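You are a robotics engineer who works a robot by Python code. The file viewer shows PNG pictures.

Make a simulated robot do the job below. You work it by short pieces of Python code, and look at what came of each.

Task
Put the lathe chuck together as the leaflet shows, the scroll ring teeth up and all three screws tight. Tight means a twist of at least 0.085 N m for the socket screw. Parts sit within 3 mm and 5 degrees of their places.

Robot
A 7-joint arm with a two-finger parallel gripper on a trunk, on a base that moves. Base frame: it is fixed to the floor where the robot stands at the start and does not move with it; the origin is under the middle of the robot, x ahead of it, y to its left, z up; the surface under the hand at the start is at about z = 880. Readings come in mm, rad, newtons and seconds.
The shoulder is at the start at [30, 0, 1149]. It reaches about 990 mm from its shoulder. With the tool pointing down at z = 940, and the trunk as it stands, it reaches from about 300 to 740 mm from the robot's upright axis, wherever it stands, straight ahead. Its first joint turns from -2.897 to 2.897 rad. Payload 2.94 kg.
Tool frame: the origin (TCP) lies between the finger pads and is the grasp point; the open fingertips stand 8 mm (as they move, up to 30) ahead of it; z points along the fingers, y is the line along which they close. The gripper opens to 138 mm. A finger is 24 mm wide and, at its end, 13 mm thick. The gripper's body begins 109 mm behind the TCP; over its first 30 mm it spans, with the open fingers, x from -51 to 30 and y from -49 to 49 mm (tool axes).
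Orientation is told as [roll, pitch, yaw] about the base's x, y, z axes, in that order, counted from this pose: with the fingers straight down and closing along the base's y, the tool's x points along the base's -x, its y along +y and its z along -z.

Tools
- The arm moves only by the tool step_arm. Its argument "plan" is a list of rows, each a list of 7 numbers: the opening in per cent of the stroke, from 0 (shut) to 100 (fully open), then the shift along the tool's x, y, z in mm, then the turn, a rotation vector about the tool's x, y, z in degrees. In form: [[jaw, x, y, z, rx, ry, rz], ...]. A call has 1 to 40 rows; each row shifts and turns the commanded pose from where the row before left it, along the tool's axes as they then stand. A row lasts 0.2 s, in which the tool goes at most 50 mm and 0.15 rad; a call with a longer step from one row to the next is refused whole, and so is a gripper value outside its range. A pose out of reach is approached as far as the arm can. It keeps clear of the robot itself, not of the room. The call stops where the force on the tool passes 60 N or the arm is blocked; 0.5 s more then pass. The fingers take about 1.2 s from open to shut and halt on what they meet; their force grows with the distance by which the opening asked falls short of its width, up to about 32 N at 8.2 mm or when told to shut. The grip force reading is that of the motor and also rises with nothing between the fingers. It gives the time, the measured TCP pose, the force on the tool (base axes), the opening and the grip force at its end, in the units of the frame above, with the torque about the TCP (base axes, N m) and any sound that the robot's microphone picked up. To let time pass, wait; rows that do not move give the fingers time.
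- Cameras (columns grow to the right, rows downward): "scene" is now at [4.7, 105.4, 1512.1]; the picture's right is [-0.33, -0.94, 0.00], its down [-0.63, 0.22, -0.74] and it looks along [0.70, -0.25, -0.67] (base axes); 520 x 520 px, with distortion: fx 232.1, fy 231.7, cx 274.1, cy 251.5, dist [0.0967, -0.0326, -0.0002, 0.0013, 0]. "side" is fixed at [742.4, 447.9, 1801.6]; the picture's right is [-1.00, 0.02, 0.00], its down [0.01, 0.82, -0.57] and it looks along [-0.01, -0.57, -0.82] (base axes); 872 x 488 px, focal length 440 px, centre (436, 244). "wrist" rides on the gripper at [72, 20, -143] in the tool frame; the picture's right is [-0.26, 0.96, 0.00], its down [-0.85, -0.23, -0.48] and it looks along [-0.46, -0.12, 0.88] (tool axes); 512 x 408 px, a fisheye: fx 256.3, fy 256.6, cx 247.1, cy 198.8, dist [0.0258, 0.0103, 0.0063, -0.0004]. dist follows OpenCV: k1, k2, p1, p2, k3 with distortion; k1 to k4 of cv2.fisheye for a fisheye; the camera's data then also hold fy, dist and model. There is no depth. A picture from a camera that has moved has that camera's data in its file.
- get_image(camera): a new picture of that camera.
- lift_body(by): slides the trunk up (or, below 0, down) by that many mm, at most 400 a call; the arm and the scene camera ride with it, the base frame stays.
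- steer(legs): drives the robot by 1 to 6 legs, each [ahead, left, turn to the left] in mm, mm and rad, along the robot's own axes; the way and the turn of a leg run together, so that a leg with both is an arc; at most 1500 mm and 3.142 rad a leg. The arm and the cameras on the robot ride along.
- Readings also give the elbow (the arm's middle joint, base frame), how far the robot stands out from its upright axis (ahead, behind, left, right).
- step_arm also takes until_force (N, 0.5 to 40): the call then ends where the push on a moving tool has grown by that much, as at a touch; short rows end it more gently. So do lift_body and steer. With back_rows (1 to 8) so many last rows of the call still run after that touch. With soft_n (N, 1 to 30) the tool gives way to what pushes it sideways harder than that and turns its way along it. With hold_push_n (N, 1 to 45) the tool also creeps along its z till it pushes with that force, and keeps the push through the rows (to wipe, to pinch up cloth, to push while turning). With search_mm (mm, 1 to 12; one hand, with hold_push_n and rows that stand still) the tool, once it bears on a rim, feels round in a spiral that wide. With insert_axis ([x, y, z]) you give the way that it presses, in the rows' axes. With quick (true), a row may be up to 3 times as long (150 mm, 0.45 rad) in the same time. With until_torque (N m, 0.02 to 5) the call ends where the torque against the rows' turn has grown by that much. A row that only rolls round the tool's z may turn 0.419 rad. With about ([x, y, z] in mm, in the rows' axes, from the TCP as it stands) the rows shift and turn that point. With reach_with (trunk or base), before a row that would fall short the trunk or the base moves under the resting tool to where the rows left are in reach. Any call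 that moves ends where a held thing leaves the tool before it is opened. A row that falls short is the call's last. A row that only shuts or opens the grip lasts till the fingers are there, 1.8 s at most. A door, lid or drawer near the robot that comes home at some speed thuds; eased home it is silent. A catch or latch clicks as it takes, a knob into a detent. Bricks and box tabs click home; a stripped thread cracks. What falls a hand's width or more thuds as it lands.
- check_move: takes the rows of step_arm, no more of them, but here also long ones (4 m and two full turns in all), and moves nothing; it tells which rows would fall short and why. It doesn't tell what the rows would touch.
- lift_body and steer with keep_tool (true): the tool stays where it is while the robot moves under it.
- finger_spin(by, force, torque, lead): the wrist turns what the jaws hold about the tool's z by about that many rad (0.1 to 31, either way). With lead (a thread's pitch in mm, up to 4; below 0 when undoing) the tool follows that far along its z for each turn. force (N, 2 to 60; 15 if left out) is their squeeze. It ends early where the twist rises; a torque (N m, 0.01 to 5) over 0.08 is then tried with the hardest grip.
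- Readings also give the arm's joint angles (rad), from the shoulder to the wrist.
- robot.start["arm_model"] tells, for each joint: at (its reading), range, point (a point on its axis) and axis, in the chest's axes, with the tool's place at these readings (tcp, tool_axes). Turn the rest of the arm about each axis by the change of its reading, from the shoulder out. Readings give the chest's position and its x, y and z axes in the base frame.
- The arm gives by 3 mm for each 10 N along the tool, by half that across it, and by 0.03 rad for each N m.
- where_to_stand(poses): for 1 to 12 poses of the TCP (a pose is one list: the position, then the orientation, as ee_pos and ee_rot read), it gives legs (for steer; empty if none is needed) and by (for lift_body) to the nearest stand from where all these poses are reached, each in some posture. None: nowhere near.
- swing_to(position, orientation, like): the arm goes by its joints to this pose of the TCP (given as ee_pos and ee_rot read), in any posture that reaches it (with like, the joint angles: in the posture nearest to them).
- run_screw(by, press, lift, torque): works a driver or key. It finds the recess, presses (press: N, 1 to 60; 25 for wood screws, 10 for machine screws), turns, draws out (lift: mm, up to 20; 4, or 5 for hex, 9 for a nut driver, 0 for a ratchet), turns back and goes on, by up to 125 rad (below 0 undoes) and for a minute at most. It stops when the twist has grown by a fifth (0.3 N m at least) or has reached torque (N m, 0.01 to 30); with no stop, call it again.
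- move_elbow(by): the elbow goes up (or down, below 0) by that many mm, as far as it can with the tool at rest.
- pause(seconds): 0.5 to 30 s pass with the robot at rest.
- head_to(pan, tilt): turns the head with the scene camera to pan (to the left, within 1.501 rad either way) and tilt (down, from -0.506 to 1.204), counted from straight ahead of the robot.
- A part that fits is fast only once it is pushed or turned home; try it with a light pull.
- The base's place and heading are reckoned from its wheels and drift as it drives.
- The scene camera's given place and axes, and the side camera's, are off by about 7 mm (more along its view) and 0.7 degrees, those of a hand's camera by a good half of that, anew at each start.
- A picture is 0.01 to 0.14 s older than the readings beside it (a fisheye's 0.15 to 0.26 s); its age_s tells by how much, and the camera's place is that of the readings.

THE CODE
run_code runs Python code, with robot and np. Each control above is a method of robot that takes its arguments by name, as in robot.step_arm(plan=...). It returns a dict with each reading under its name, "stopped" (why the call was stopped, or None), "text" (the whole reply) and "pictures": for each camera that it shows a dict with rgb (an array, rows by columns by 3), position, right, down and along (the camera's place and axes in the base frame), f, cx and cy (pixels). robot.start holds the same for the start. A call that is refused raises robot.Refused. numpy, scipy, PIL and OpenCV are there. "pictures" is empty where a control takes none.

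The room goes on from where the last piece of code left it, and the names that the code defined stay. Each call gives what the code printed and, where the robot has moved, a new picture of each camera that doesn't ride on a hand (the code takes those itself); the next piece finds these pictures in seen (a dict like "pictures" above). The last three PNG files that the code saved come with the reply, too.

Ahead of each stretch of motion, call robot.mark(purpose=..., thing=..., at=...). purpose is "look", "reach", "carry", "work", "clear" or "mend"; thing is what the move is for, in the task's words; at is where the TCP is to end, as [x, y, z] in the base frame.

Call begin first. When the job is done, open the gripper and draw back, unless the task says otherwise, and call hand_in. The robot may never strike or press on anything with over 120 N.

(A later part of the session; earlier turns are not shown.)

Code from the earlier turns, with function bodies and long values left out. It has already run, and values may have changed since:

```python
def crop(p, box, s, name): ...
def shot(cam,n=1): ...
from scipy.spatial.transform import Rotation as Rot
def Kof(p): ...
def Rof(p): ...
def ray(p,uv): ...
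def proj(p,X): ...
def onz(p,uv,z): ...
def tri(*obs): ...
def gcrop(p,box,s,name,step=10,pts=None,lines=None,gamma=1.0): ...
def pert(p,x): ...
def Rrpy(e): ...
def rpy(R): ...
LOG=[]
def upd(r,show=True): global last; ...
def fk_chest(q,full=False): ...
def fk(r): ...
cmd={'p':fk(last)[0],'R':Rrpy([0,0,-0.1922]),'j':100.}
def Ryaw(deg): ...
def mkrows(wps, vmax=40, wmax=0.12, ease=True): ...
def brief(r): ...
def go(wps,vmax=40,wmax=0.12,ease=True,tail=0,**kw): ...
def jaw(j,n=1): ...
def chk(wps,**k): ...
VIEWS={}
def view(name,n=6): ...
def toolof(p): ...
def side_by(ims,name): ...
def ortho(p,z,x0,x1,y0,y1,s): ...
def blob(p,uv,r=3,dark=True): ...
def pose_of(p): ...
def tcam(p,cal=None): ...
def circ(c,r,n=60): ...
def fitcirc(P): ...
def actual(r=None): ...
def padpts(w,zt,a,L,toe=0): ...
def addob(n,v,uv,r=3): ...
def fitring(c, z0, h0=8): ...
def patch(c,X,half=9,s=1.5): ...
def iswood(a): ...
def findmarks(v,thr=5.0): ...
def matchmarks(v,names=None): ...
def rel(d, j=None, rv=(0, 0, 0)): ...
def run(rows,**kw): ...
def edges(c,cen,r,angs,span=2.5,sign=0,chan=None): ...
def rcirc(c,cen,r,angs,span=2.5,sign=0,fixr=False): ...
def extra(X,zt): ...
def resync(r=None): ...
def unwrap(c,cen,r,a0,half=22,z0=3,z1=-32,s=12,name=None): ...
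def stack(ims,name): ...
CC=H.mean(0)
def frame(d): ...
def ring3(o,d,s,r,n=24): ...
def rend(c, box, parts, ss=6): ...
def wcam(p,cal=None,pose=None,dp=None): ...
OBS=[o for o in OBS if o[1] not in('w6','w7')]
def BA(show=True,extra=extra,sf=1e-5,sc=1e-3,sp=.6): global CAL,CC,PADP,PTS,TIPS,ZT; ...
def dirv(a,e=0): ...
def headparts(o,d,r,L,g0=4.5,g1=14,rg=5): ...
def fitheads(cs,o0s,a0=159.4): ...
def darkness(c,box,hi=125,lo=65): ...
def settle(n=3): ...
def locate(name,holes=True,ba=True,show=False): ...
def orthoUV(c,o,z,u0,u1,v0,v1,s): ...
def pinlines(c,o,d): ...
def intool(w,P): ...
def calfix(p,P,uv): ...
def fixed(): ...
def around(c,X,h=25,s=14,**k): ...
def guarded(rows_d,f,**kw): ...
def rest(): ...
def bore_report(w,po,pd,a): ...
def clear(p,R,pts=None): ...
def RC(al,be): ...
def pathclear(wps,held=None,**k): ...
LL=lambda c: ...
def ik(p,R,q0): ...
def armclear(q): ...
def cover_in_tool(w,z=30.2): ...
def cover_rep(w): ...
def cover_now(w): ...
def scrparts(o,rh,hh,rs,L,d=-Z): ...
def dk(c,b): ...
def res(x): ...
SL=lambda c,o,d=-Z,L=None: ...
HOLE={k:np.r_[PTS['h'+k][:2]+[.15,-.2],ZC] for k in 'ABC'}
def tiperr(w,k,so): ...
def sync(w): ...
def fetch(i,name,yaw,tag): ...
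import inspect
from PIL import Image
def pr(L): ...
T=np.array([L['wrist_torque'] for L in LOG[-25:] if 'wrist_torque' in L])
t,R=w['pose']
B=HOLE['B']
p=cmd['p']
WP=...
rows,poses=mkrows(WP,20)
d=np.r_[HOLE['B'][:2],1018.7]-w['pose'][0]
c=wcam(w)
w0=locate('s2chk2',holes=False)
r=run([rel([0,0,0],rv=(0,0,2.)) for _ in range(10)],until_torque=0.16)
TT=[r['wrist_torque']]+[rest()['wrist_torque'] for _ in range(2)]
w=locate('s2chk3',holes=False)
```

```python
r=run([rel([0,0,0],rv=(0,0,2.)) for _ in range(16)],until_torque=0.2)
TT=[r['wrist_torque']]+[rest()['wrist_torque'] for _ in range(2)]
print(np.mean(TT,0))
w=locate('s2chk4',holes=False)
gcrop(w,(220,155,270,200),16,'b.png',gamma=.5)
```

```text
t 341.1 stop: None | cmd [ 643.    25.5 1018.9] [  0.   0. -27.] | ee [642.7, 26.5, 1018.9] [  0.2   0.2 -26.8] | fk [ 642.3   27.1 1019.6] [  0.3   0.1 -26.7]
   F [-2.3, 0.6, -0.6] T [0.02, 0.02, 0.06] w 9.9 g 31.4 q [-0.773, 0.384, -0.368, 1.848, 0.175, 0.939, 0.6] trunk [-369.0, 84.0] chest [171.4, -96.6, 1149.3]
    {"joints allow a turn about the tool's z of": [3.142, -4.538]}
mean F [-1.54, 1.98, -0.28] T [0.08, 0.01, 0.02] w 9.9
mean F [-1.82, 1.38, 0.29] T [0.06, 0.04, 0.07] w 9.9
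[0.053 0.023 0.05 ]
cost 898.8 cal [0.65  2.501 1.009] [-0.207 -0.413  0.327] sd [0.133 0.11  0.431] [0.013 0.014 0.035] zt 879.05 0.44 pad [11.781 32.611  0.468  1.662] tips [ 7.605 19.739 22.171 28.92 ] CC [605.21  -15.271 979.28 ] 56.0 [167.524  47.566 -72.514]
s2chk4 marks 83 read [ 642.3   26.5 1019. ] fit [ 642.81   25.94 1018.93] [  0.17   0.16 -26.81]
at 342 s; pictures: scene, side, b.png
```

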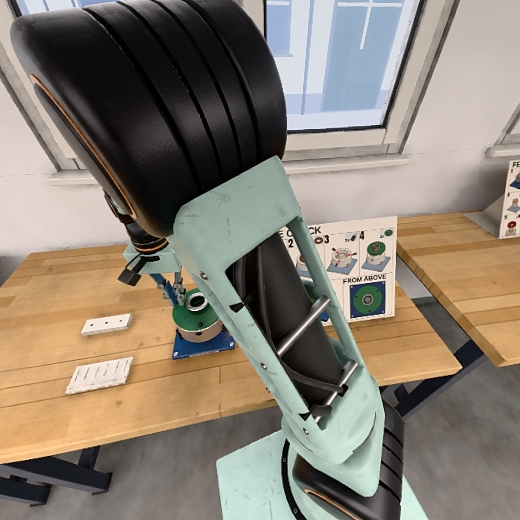

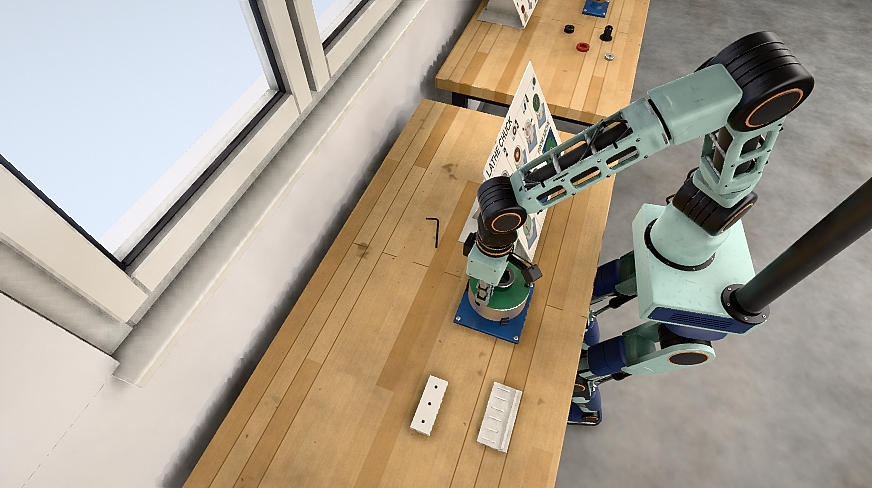

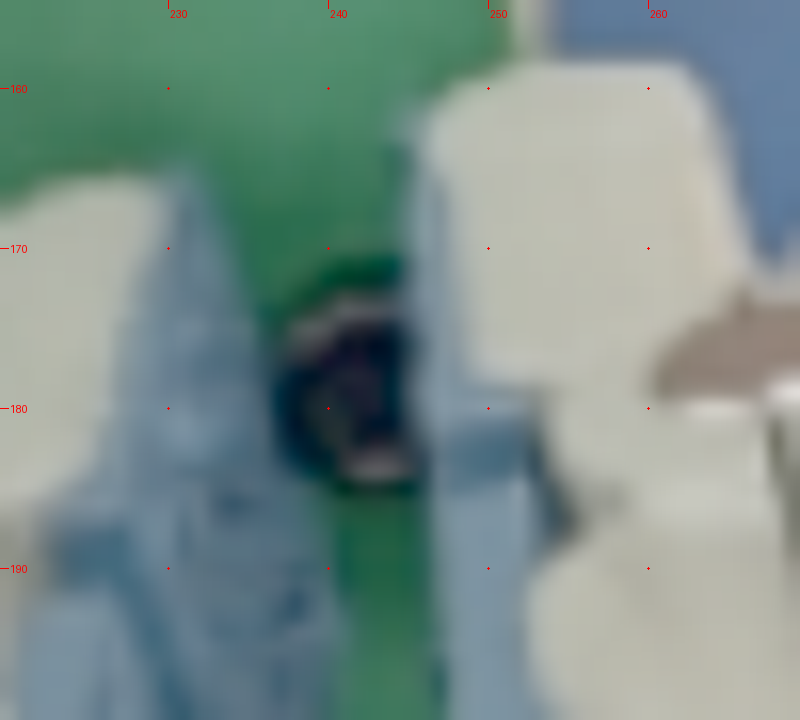

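```python
y0=np.degrees(last['ee_rot'][2]); t0=last['time_s']; Rk=cmd['R'].copy()
r=run([rel([0,0,0],rv=(0,0,a)) for a in [4,6]+[8]*8],until_torque=0.08)
dy=np.degrees(r['ee_rot'][2])-y0; print('turned',dy,'in',r['time_s']-t0); print(r['text'])
if r['stopped']: cmd['R']=Rk@Rot.from_rotvec([0,0,-np.radians(dy)]).as_matrix()
TT=[r['wrist_torque']]+[rest()['wrist_torque'] for _ in range(1)]
print(np.mean(TT,0))
w=locate('s2chk5',holes=False)
gcrop(w,(220,155,270,200),16,'b.png',gamma=.5)
```

```text
t 344.3 stop: stopped in row 8: the torque grew by the amount asked; the commanded pose is now the measured one | cmd [ 643.    25.5 1018.9] [   0.    0. -101.] | ee [642.7, 26.2, 1017.9] [  0.1   0.2 -66.7] | fk [ 642.1   25.9 1018.2] [  0.1   0.2 -66.5]
   F [-0.7, 0.2, -0.5] T [0.06, 0.02, 0.03] w 8.7 g 31.9 q [-0.871, 0.401, -0.492, 1.85, 0.234, 0.946, 1.243] trunk [-369.0, 85.0] chest [171.6, -96.8, 1149.3]
    {"joints allow a turn about the tool's z of": [2.443, -5.236], 'stopped in row 8': 'the torque grew by the amount asked; the commanded pose is now the measured one'}
turned -39.8778625411053 in 2.1999999999999886
time_s: 344.3
ee_pos: [642.7, 26.2, 1017.9]
ee_rot: [0.002, 0.003, -1.164]
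wrist_force: [-0.7, 0.2, -0.5]
wrist_torque: [0.06, 0.02, 0.03]
width: 8.7
grasp_force: 31.9
joint angles: [-0.871, 0.401, -0.492, 1.85, 0.234, 0.946, 1.243]
elbow: [342.2, -11.2, 1469.3]
joints allow a turn about the tool's z of: [2.443, -5.236]
trunk travel left (down, up): [-369.0, 85.0]
robot x, y, heading: [170.4, -91.1, -0.194]
stands out: [497.0, 283.0, 302.0, 283.0]
chest position: [171.6, -96.8, 1149.3]
chest axes: [[0.9815, -0.1917, 0.0], [0.1917, 0.9815, 0.0], [0.0, 0.0, 1.0]]
head pan, tilt: [-0.337, 0.733]
stopped in row 8: the torque grew by the amount asked; the commanded pose is now the measured one
mean F [0.09, 0.19, -0.04] T [0.0, 0.04, 0.04] w 8.7
[0.03  0.03  0.035]
cost 916.1 cal [0.651 2.506 1.015] [-0.207 -0.415  0.326] sd [0.131 0.109 0.431] [0.013 0.014 0.035] zt 879.04 0.44 pad [11.78  32.609  0.466  1.663] tips [ 7.604 19.737 22.168 28.918] CC [605.21  -15.258 979.265] 56.0 [167.524  47.566 -72.513]
s2chk5 marks 66 read [ 642.86   26.   1017.95] fit [ 643.11   25.65 1018.74] [  0.13   0.18 -66.58]
at 345 s; pictures: scene, side, b.png
```

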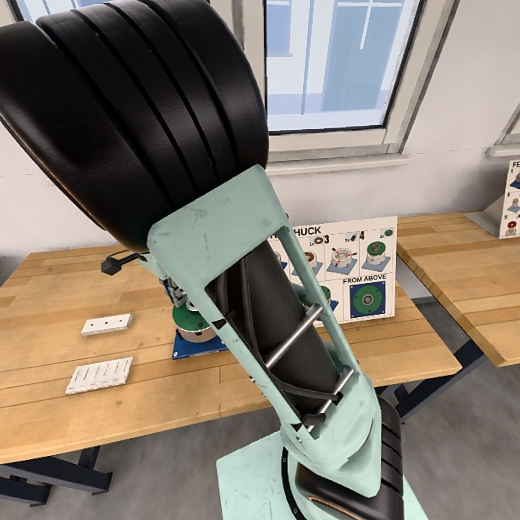

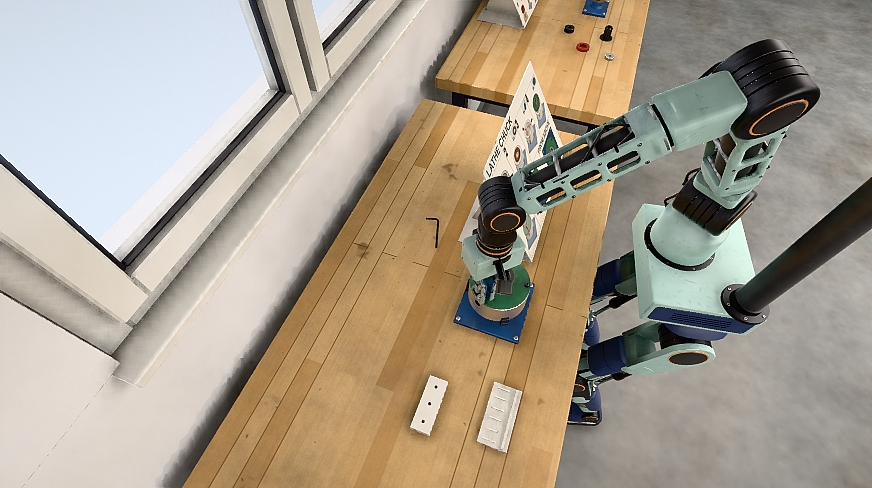

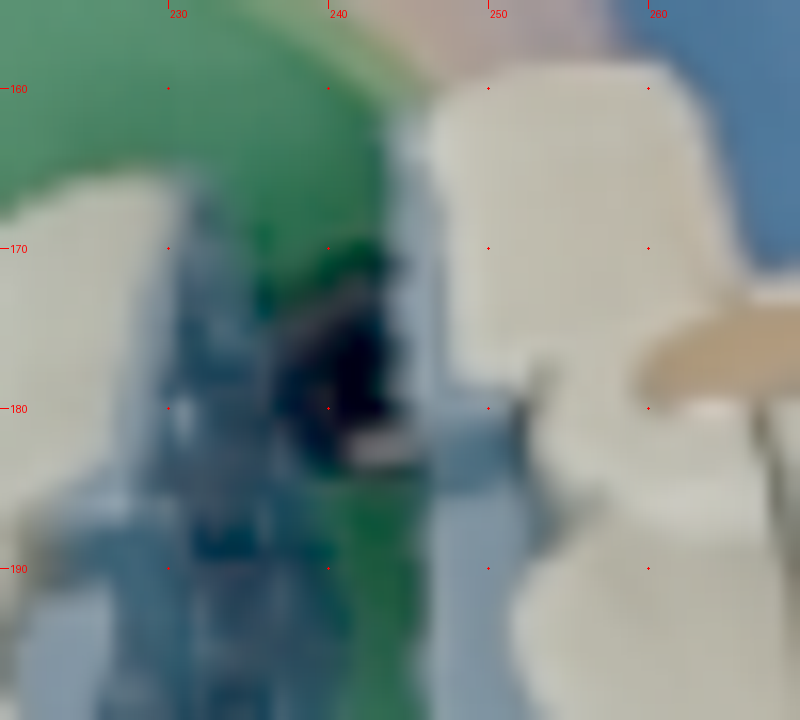

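```python
TT+= [rest()['wrist_torque'] for _ in range(2)]; print('baseline',np.mean(TT,0))
y0=np.degrees(last['ee_rot'][2]); t0=last['time_s']; Rk=cmd['R'].copy()
r=run([rel([0,0,0],rv=(0,0,a)) for a in [8,8,8]],until_torque=0.085)
dy=np.degrees(r['ee_rot'][2])-y0; print('turned',dy,'in',r['time_s']-t0); print(r['stopped'])
if r['stopped']: cmd['R']=Rk@Rot.from_rotvec([0,0,-np.radians(dy)]).as_matrix()
```

```text
mean F [0.21, -0.06, -0.17] T [-0.03, -0.01, 0.06] w 8.7
mean F [-0.18, -0.24, 0.19] T [-0.01, -0.03, 0.07] w 8.7
baseline [0.005 0.005 0.05 ]
t 346.6 stop: stopped in row 2: the torque grew by the amount asked; the commanded pose is now the measured one | cmd [ 643.    25.5 1018.9] [  0.    0.  -90.9] | ee [642.5, 26.6, 1017.9] [  0.2   0.2 -68.9] | fk [ 642.2   26.1 1018.5] [  0.2   0.2 -68.7]
   F [0.0, 1.9, -0.6] T [0.0, 0.0, 0.04] w 8.7 g 32.4 q [-0.874, 0.401, -0.496, 1.85, 0.237, 0.946, 1.279] trunk [-369.0, 85.0] chest [171.5, -96.6, 1149.3]
    {"joints allow a turn about the tool's z of": [2.443, -5.411], 'stopped in row 2': 'the torque grew by the amount asked; the commanded pose is now the measured one'}
turned -2.1772396214971224 in 0.8000000000000114
stopped in row 2: the torque grew by the amount asked; the commanded pose is now the measured one
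at 347 s; pictures: scene, side
```

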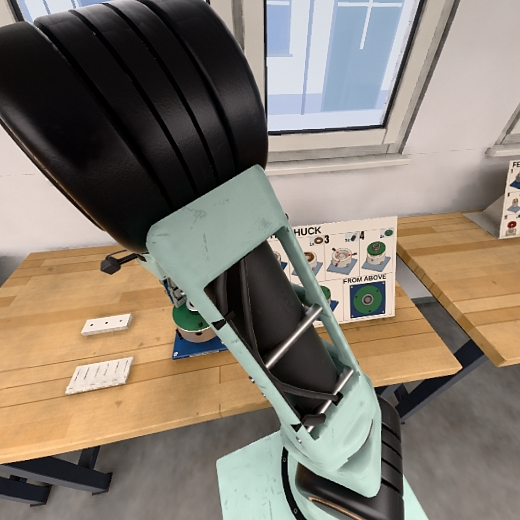

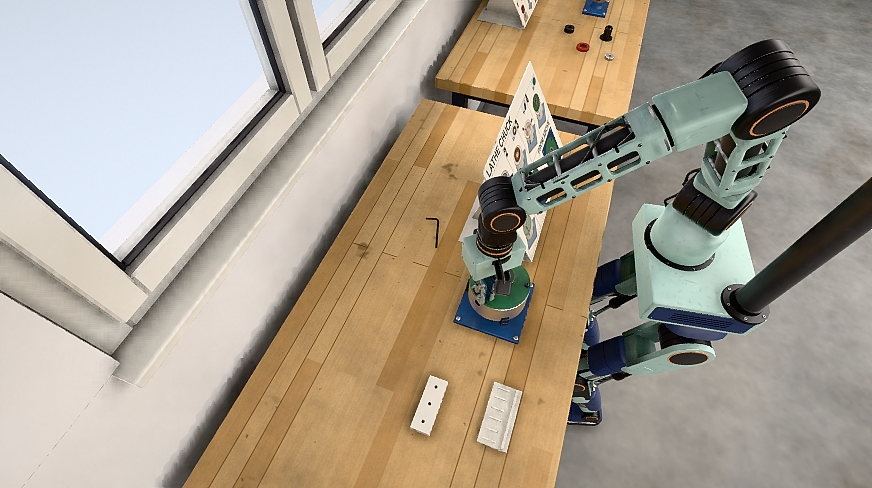

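```python
r=run([rel([0,0,0],rv=(0,0,a)) for a in [9,9]])
w=locate('s2chk6',holes=False)
for h in 'CA':
    ang=np.degrees(np.arctan2(*(HOLE[h]-CC)[[1,0]])); print(h,HOLE[h],ang)
```

```text
t 347.5 stop: None | cmd [ 643.    25.5 1018.9] [  0.    0.  -87.1] | ee [642.5, 26.5, 1018.0] [  0.1   0.2 -86.5] | fk [ 642.1   26.7 1018.3] [  0.1   0.2 -86.4]
   F [-0.7, 0.1, 0.3] T [-0.05, -0.02, 0.14] w 10.0 g 32.0 q [-0.922, 0.412, -0.555, 1.85, 0.267, 0.951, 1.564] trunk [-369.0, 85.0] chest [171.6, -96.8, 1149.3]
    {"joints allow a turn about the tool's z of": [2.094, -5.585]}
cost 989.7 cal [0.649 2.495 1.047] [-0.209 -0.415  0.316] sd [0.129 0.108 0.431] [0.013 0.014 0.035] zt 879.02 0.44 pad [11.78  32.597  0.458  1.666] tips [ 7.619 19.758 22.189 28.944] CC [605.202 -15.24  979.237] 55.99 [167.525  47.563 -72.516]
s2chk6 marks 39 read [ 642.52   26.61 1018.64] fit [ 642.89   26.22 1018.88] [  0.08   0.19 -85.68]
C [621.999 -68.974 988.447] -72.64121505403817
A [550.581  -3.434 988.447] 167.80415224018128
at 347 s; pictures: scene, side
```

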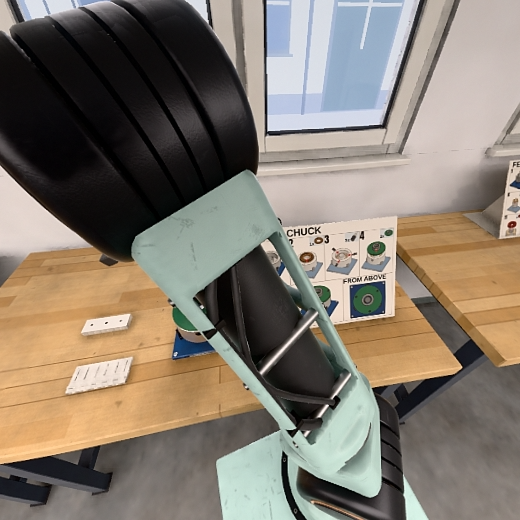

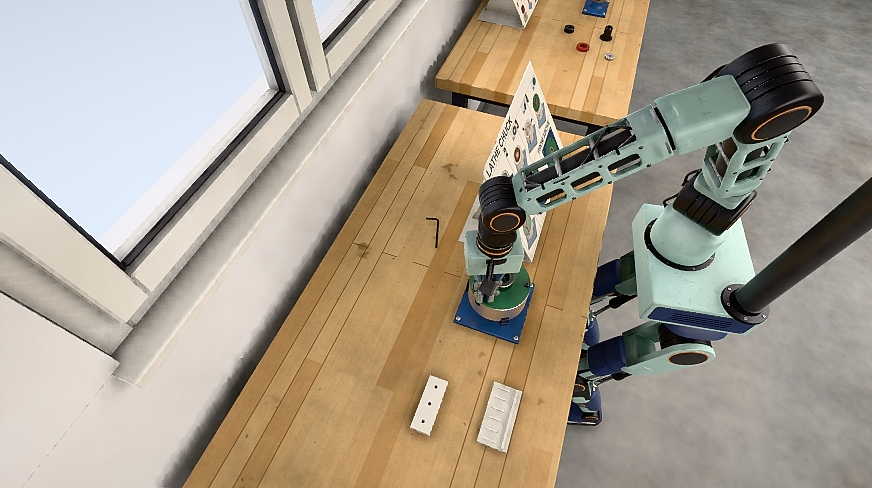

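```python
OBS[:]=[o for o in OBS if o[1]!='s2chk6']; VIEWS.pop('s2chk6',None)
def hop(h,name,yaw,tag,off=(0,0,0)):
    H=HOLE[h]; tg=np.r_[H[:2],1019.1]+off; p=cmd['p'].copy(); y0=np.degrees(rpy(cmd['R'])[2])
    robot.mark(purpose='reach',thing=name,at=[float(H[0]),float(H[1]),1019.])
    m=(p+tg)/2; u=m[:2]-CC[:2]; m[:2]=CC[:2]+u/np.linalg.norm(u)*46; m[2]=1052
    a=p+(m-p)*.28; a[2]=1045; b=tg+(m-tg)*.15; b[2]=1044
    Y=lambda f:Ryaw(y0+(yaw-y0)*f)
    go([(p+[0,0,14],None,None),(a,Y(.12),None),(m,Y(.52),None),(b,Y(.92),None),(tg+[0,0,10],Y(1),None),(tg+[0,0,5],None,None),(tg,None,None)],vmax=17,tail=3)
    w=locate(tag,holes=False); d=np.r_[H[:2],1018.8]-w['pose'][0]; print(d); c=wcam(w)
    gcrop(w,(205,135,285,205),12,'b.png',gamma=.5,lines=[proj(c,circ(H+[0,0,6],5,40)),proj(c,circ(H,5,40))])
    return w,d
robot.mark(purpose='clear',thing='second screw',at=[643.,26.,1019.])
run([rel([0,0,0],14)])
w,d=hop('C','third screw',-30,'s3chk')
```

```text
t 348.0 stop: None | cmd [ 643.    25.5 1018.9] [  0.    0.  -87.1] | ee [642.5, 26.5, 1018.0] [  0.1   0.2 -86.9] | fk [ 642.4   25.8 1018.5] [  0.1   0.2 -86.9]
   F [0.0, 0.3, -0.1] T [-0.01, 0.0, 0.01] w 19.7 g 0.1 q [-0.922, 0.412, -0.557, 1.85, 0.267, 0.951, 1.571] trunk [-369.0, 85.0] chest [171.6, -96.8, 1149.3]
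    {'mean force': [-0.07, -0.03, 0.07], "joints allow a turn about the tool's z of": [2.094, -5.585]}
t 351.3 stop: None | cmd [ 622.   -69.  1019.1] [  0.   0. -30.] | ee [622.2, -70.0, 1018.9] [  0.3   0.1 -30.1] | fk [ 620.8  -69.1 1018.1] [  0.4   0.1 -30.1]
   F [0.6, -0.3, 0.3] T [0.0, -0.01, 0.02] w 19.7 g 0.1 q [-0.628, 0.295, -0.419, 1.984, 0.161, 0.892, 0.457] trunk [-369.0, 85.0] chest [171.6, -96.8, 1149.3]
    {'mean force': [-0.16, -0.22, -0.29], "joints allow a turn about the tool's z of": [3.316, -3.665]}
cost 926.7 cal [0.653 2.514 1.033] [-0.206 -0.416  0.329] sd [0.13  0.108 0.43 ] [0.013 0.014 0.035] zt 879.02 0.44 pad [11.781 32.601  0.466  1.666] tips [ 7.614 19.754 22.185 28.942] CC [605.196 -15.256 979.246] 55.99 [167.522  47.563 -72.517]
s3chk marks 51 read [ 621.21  -69.23 1018.22] fit [ 621.6   -69.11 1018.36] [  0.32   0.1  -30.1 ]
[0.399 0.134 0.436]
at 351 s; pictures: scene, side, b.png
```

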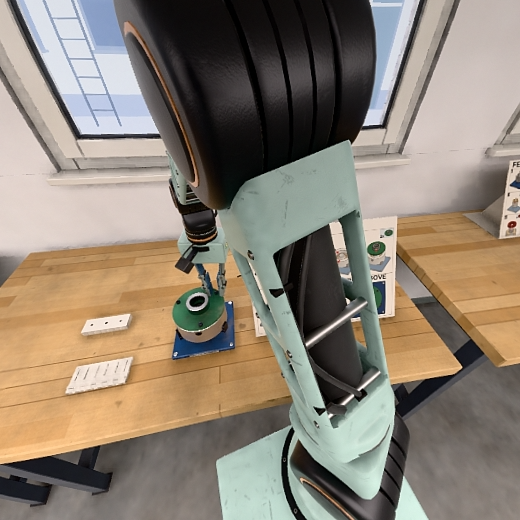

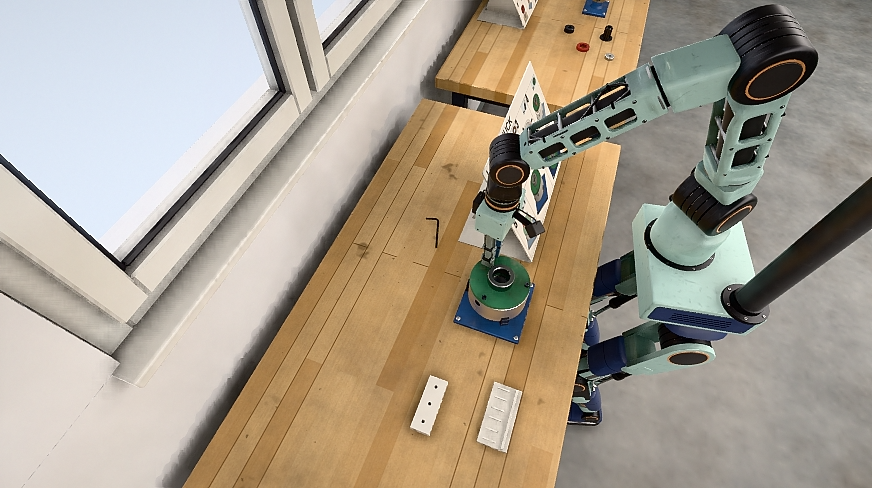

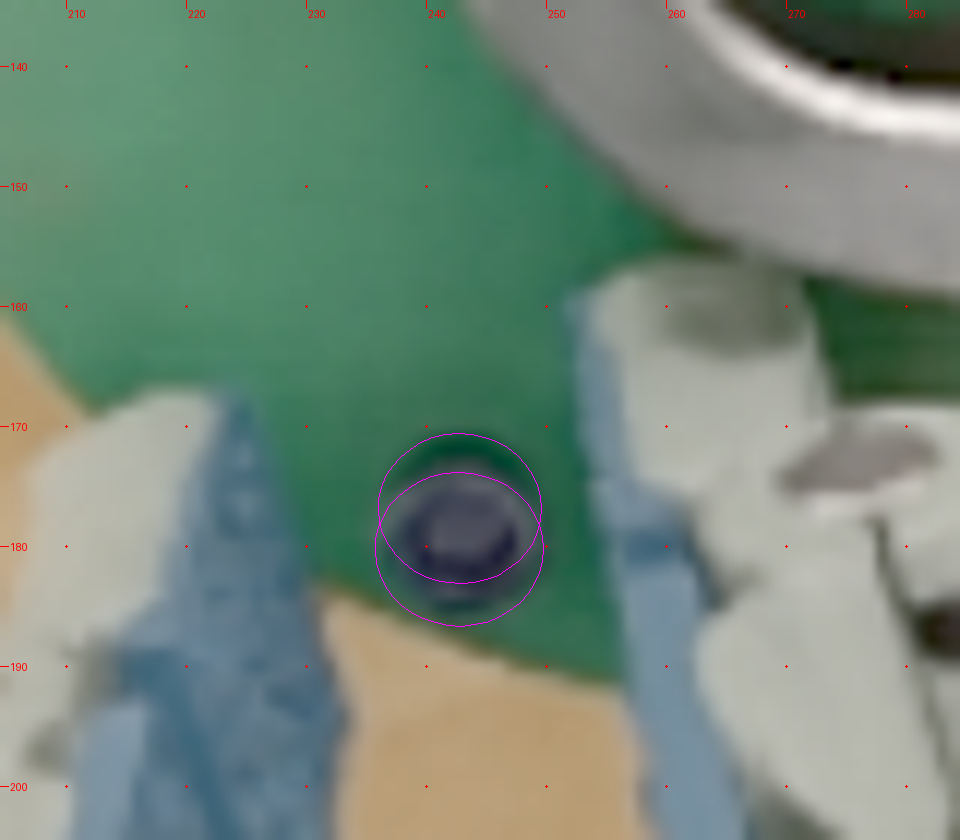

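```python
robot.mark(purpose='work',thing='third screw',at=[622.,-69.,1018.5])
r=run([rel([0,0,0],0)]+settle(2)); rest()
```

```text
t 352.5 stop: None | cmd [ 622.   -69.  1019.1] [  0.   0. -30.] | ee [622.3, -69.7, 1018.8] [  0.3   0.1 -29.6] | fk [ 621.3  -68.7 1018. ] [  0.4   0.1 -29.7]
   F [0.5, 0.6, 0.9] T [-0.02, -0.04, -0.02] w 9.1 g 32.2 q [-0.627, 0.295, -0.417, 1.984, 0.161, 0.89, 0.45] trunk [-369.0, 85.0] chest [171.7, -96.7, 1149.3]
    {'mean force': [0.35, 0.42, 0.13], "joints allow a turn about the tool's z of": [3.316, -3.665]}
mean F [0.18, 1.18, -0.08] T [0.0, -0.01, -0.04] w 9.1
at 353 s; pictures: scene, side
```

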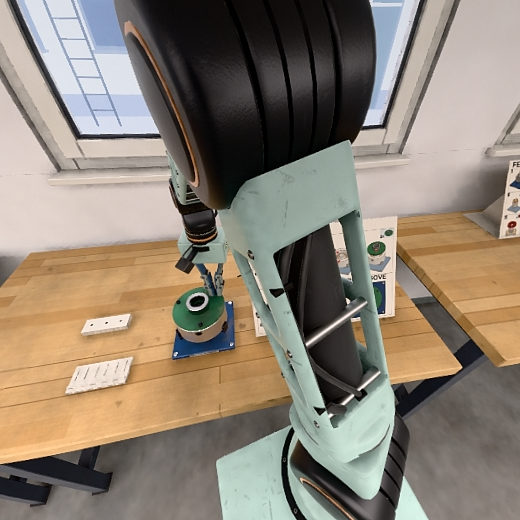

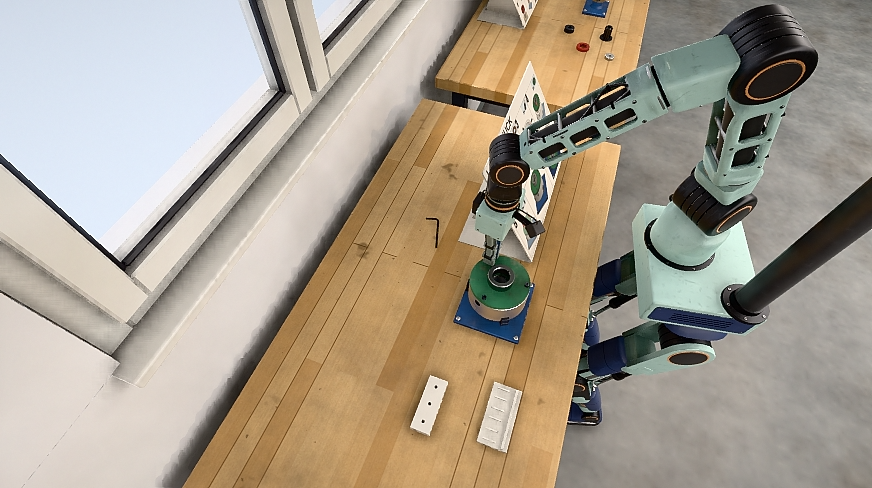

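```python
r=run([rel([0,0,0],rv=(0,0,a)) for a in [8,9,9]])
```

```text
t 354.0 stop: None | cmd [ 622.   -69.  1019.1] [  0.   0. -56.] | ee [622.4, -70.0, 1018.9] [  0.4   0.1 -55.7] | fk [ 621.6  -69.2 1018. ] [  0.3   0.1 -55.8]
   F [-0.8, -0.5, 0.8] T [-0.01, 0.0, 0.16] w 9.7 g 32.3 q [-0.689, 0.304, -0.49, 1.984, 0.188, 0.892, 0.881] trunk [-369.0, 85.0] chest [171.6, -96.7, 1149.3]
    {"joints allow a turn about the tool's z of": [2.967, -4.189]}
at 354 s; pictures: scene, side
```

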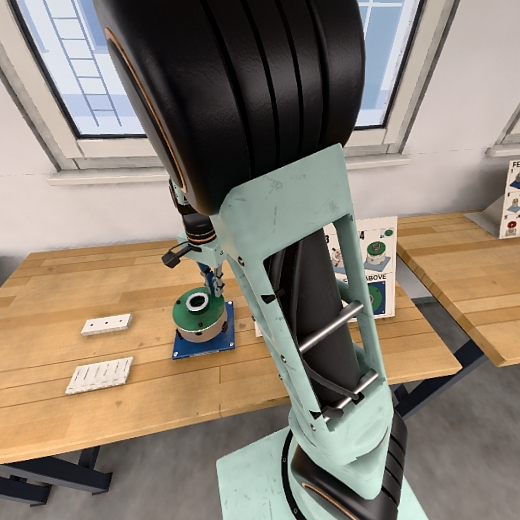

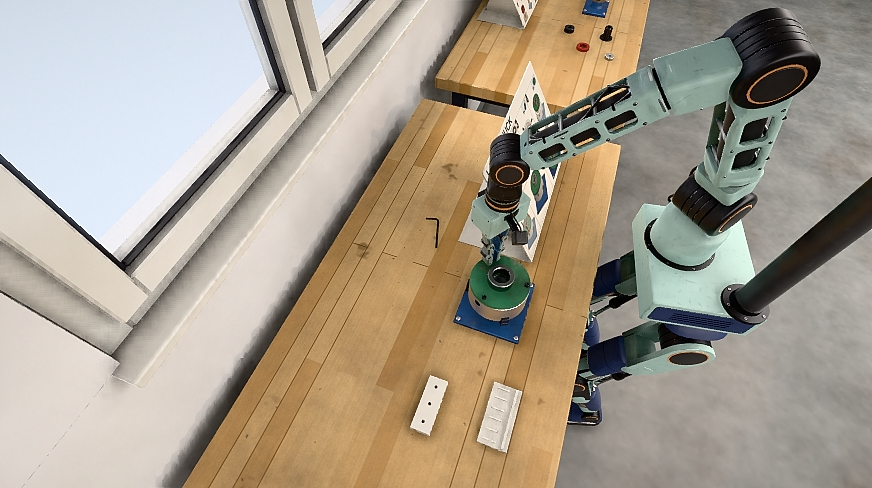

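```python
cl=[min(clear(np.array(p,float),Ryaw(y)).values()) for p,y in (([608,-63,1045],-53),([574,-49,1052],-43),([551,-3,1019],-32))]; print(cl); assert min(cl)>25
robot.mark(purpose='clear',thing='third screw',at=[622.,-69.,1019.])
run([rel([0,0,0],14)])
w,d=hop('A','first screw',-32,'s1chk',off=(0.3,0,0.2))
if np.linalg.norm(d[:2])<1.2 and abs(d[2])<0.9 and abs(last['mean force'][2])<1.5:
    robot.mark(purpose='work',thing='first screw',at=[550.6,-3.4,1018.7])
    r=run([rel([0,0,0],0)]+settle(2)); rest()
```

```text
[61.0, 71.0, 108.0]
t 354.5 stop: None | cmd [ 622.   -69.  1019.1] [  0.   0. -56.] | ee [622.4, -70.1, 1018.9] [  0.2   0.1 -55.9] | fk [ 621.6  -69.2 1018. ] [  0.3   0.1 -55.9]
   F [-0.1, -0.2, 0.5] T [-0.02, 0.02, 0.0] w 19.6 g 0.2 q [-0.689, 0.304, -0.49, 1.984, 0.188, 0.892, 0.883] trunk [-369.0, 85.0] chest [171.6, -96.8, 1149.3]
    {'mean force': [-0.2, -0.17, 0.05], "joints allow a turn about the tool's z of": [2.967, -4.189]}
t 357.4 stop: None | cmd [ 550.9   -3.4 1019.3] [  0.   0. -32.] | ee [551.5, -5.0, 1019.9] [  0.1  -0.1 -31.8] | fk [ 550.    -3.3 1018.6] [ -0.   -0.1 -31.8]
   F [-0.3, 0.1, 0.0] T [-0.01, -0.02, -0.02] w 19.6 g 0.1 q [-0.815, 0.143, -0.372, 2.173, 0.068, 0.836, 0.763] trunk [-369.0, 85.0] chest [171.6, -96.8, 1149.3]
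    {'mean force': [-0.43, -0.07, -0.01], "joints allow a turn about the tool's z of": [3.316, -3.84]}
cost 939.8 cal [0.655 2.516 1.028] [-0.205 -0.415  0.328] sd [0.129 0.108 0.43 ] [0.013 0.014 0.035] zt 879.03 0.44 pad [11.781 32.602  0.468  1.666] tips [ 7.613 19.753 22.184 28.941] CC [605.199 -15.259 979.256] 56.0 [167.523  47.564 -72.516]
s1chk marks 46 read [ 551.05   -3.87 1019.76] fit [ 550.92   -3.77 1019.44] [ -0.07  -0.05 -31.81]
[-0.335  0.336 -0.644]
t 358.6 stop: None | cmd [ 550.9   -3.4 1019.3] [  0.   0. -32.] | ee [551.6, -4.8, 1019.9] [  0.1  -0.1 -31.8] | fk [ 550.    -3.3 1018.6] [ -0.   -0.1 -31.8]
   F [0.8, 1.1, 0.7] T [0.02, 0.01, 0.0] w 8.7 g 32.1 q [-0.815, 0.143, -0.372, 2.173, 0.068, 0.836, 0.763] trunk [-369.0, 85.0] chest [171.6, -96.7, 1149.3]
    {'mean force': [0.05, 0.5, -0.18], "joints allow a turn about the tool's z of": [3.316, -3.84]}
mean F [0.53, 0.52, 0.06] T [0.04, 0.03, -0.02] w 8.7
at 359 s; pictures: scene, side, b.png
```

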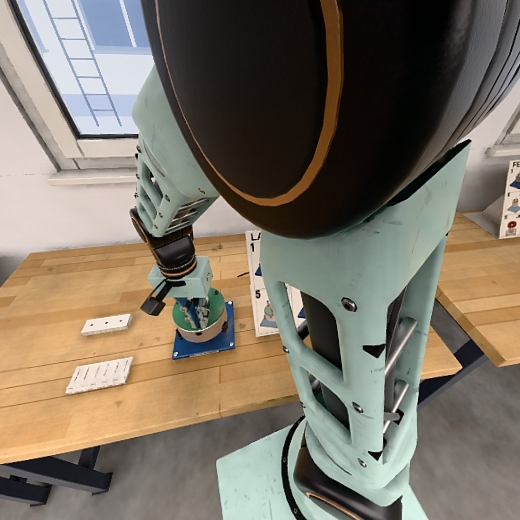

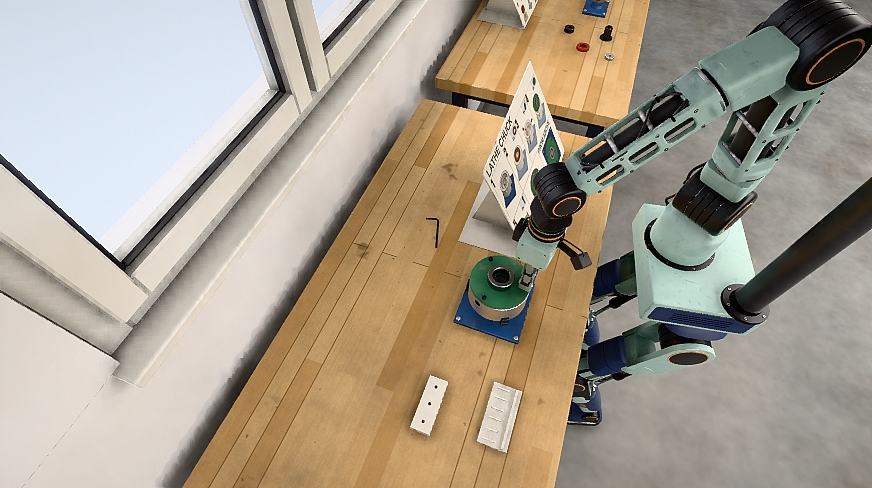

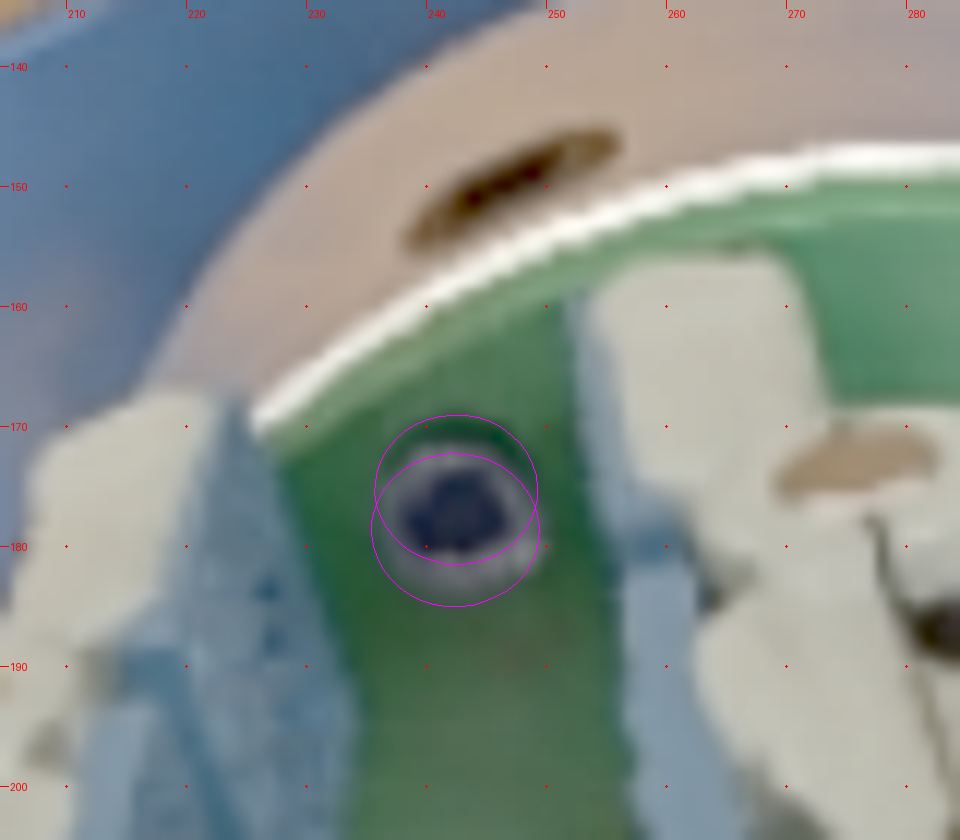

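```python
r=run([rel([0,0,0],rv=(0,0,a)) for a in [9.5,9.5]])
```

```text
t 360.1 stop: None | cmd [ 550.9   -3.4 1019.3] [  0.   0. -51.] | ee [551.3, -5.1, 1019.9] [  0.3  -0.1 -50.8] | fk [ 550.    -3.6 1019. ] [  0.3   0.  -50.8]
   F [-0.3, -0.9, 2.4] T [0.0, -0.03, 0.15] w 9.6 g 31.7 q [-0.838, 0.141, -0.4, 2.176, 0.077, 0.833, 1.084] trunk [-369.0, 85.0] chest [171.5, -96.8, 1149.3]
    {"joints allow a turn about the tool's z of": [2.967, -4.189]}
at 360 s; pictures: scene, side
```

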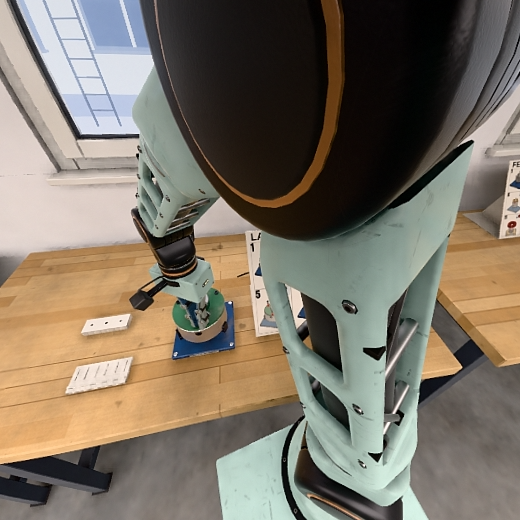

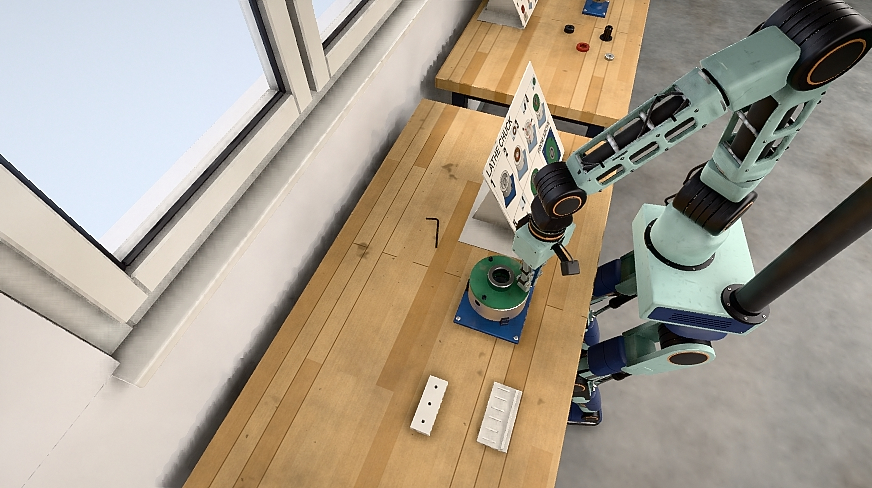

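```python
robot.mark(purpose='clear',thing='lathe chuck',at=[540.,130.,1120.])
run([rel([0,0,0],14)])
p=cmd['p']
WP=[(p+[0,0,16],None,None),(p+[-3,6,42],Ryaw(-48),None),([543,70,1102],Ryaw(-22),60),([540,130,1120],Ryaw(0),100)]
chk(WP)
go(WP,vmax=26,tail=3)
w=locate('final',holes=False)
Image.fromarray(w['rgb']).resize((1024,816)).save('a.png')
c=wcam(w); u=proj(c,CC+[0,0,-20])[0].round().astype(int); print(u)
gcrop(w,(max(u[0]-75,0),u[1]-80,max(u[0]-75,0)+160,u[1]+80),6,'b.png',gamma=.7,lines=[proj(c,circ(HOLE[h]+[0,0,z],5,30)) for h in 'ABC' for z in (0,6)])
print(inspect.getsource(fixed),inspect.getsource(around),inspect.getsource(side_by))
```

```text
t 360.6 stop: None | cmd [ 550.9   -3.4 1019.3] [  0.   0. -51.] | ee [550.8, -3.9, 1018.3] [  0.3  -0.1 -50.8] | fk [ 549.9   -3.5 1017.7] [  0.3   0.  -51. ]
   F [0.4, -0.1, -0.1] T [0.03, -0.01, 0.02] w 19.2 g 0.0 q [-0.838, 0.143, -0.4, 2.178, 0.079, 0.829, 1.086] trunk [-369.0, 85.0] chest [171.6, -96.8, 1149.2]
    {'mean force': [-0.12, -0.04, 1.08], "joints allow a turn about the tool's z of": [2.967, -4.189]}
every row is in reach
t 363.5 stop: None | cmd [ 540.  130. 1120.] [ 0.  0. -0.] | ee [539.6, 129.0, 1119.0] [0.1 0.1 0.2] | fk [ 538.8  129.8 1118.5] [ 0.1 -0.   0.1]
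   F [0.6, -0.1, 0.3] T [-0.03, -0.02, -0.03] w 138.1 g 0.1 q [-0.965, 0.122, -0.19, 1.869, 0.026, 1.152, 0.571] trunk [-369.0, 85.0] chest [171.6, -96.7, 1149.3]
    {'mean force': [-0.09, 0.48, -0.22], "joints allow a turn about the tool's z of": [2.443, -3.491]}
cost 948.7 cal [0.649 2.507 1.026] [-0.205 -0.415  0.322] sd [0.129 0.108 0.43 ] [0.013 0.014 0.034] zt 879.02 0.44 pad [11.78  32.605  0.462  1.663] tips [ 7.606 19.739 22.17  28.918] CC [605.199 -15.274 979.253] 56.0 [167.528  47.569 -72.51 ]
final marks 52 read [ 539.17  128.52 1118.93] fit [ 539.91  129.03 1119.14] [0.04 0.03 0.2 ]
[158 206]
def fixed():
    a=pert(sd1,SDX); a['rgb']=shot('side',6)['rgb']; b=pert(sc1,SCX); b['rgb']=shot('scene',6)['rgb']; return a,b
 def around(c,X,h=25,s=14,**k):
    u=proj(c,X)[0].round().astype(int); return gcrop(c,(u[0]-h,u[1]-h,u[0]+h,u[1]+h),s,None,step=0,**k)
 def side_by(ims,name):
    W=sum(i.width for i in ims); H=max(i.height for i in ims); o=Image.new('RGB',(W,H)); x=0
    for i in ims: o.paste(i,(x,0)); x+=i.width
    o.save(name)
at 364 s; pictures: scene, side, a.png, b.png
```

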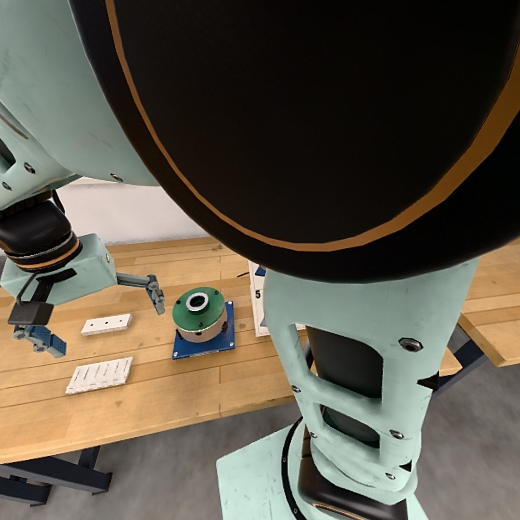

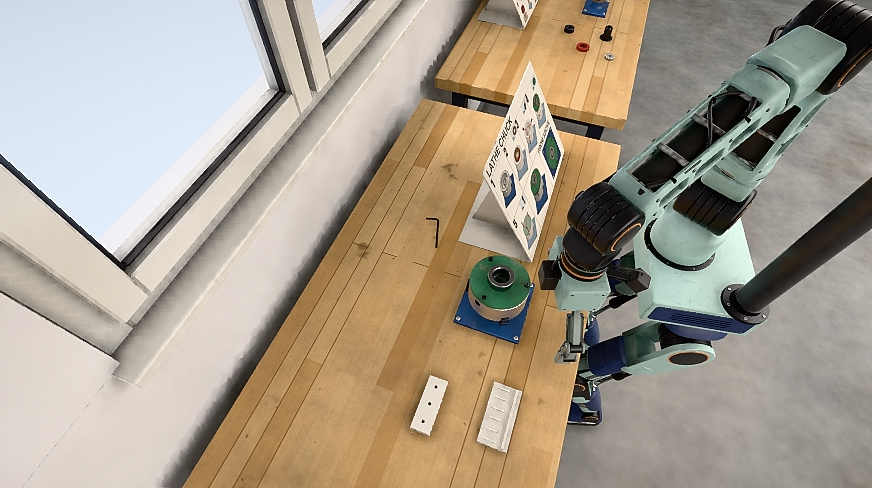

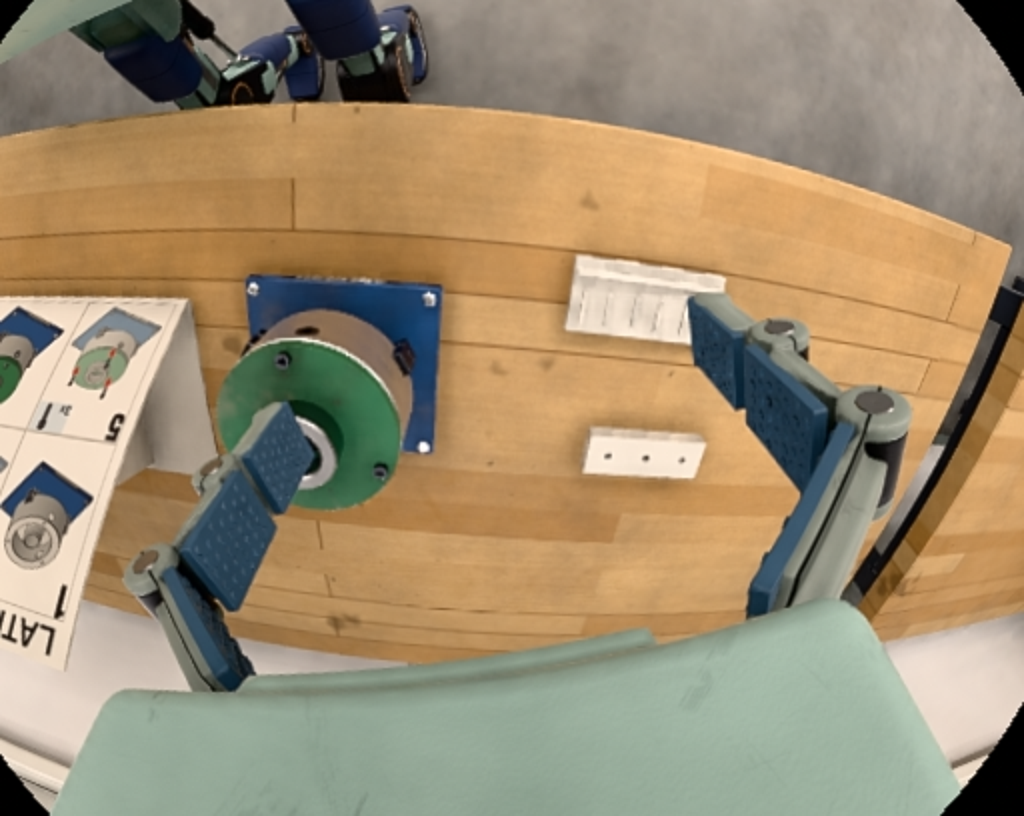

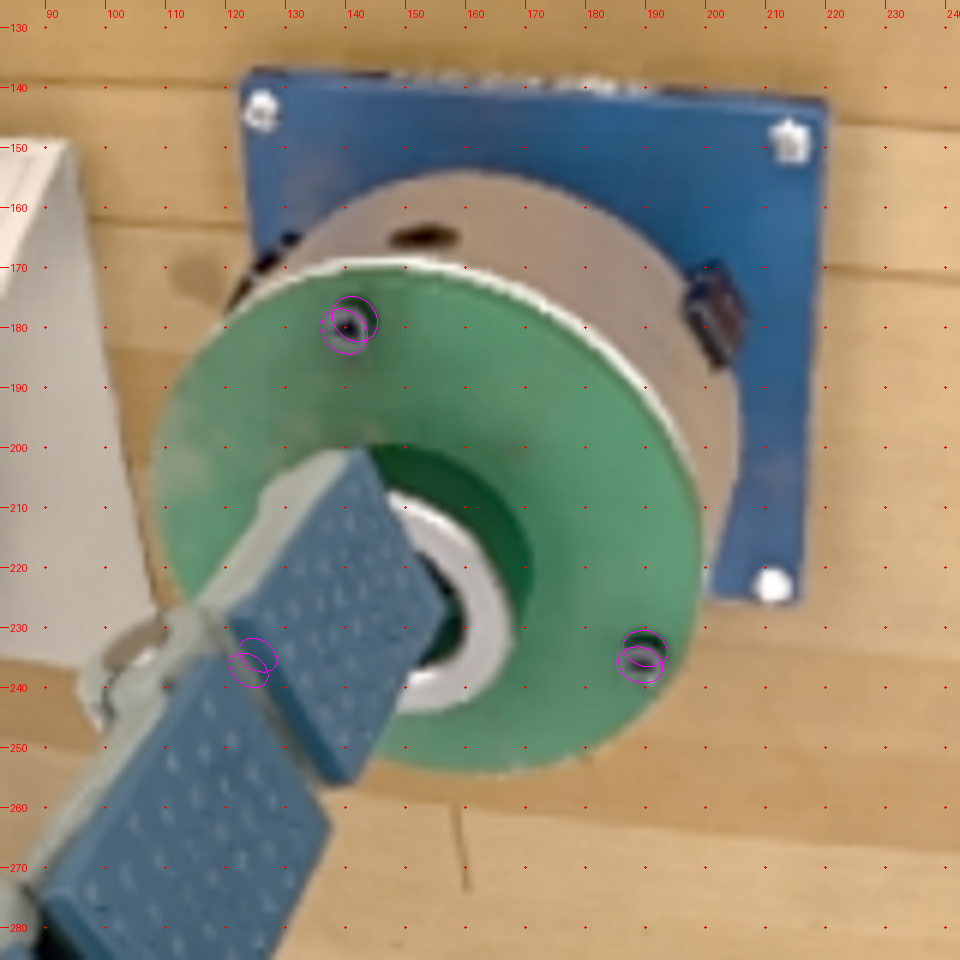

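```python
a,b=fixed()
side_by([around(a,CC+[0,0,-20],48,8,gamma=.7),around(b,CC+[0,0,-20],42,9,gamma=.7)],'a.png')
s0=robot.start['pictures']['side']['rgb']
side_by([Image.fromarray(np.asarray(x).astype(np.uint8)).crop((330,0,680,488)).resize((700,976)) for x in (s0,a['rgb'])],'b.png')
```

```text
at 364 s; pictures: a.png, b.png
```

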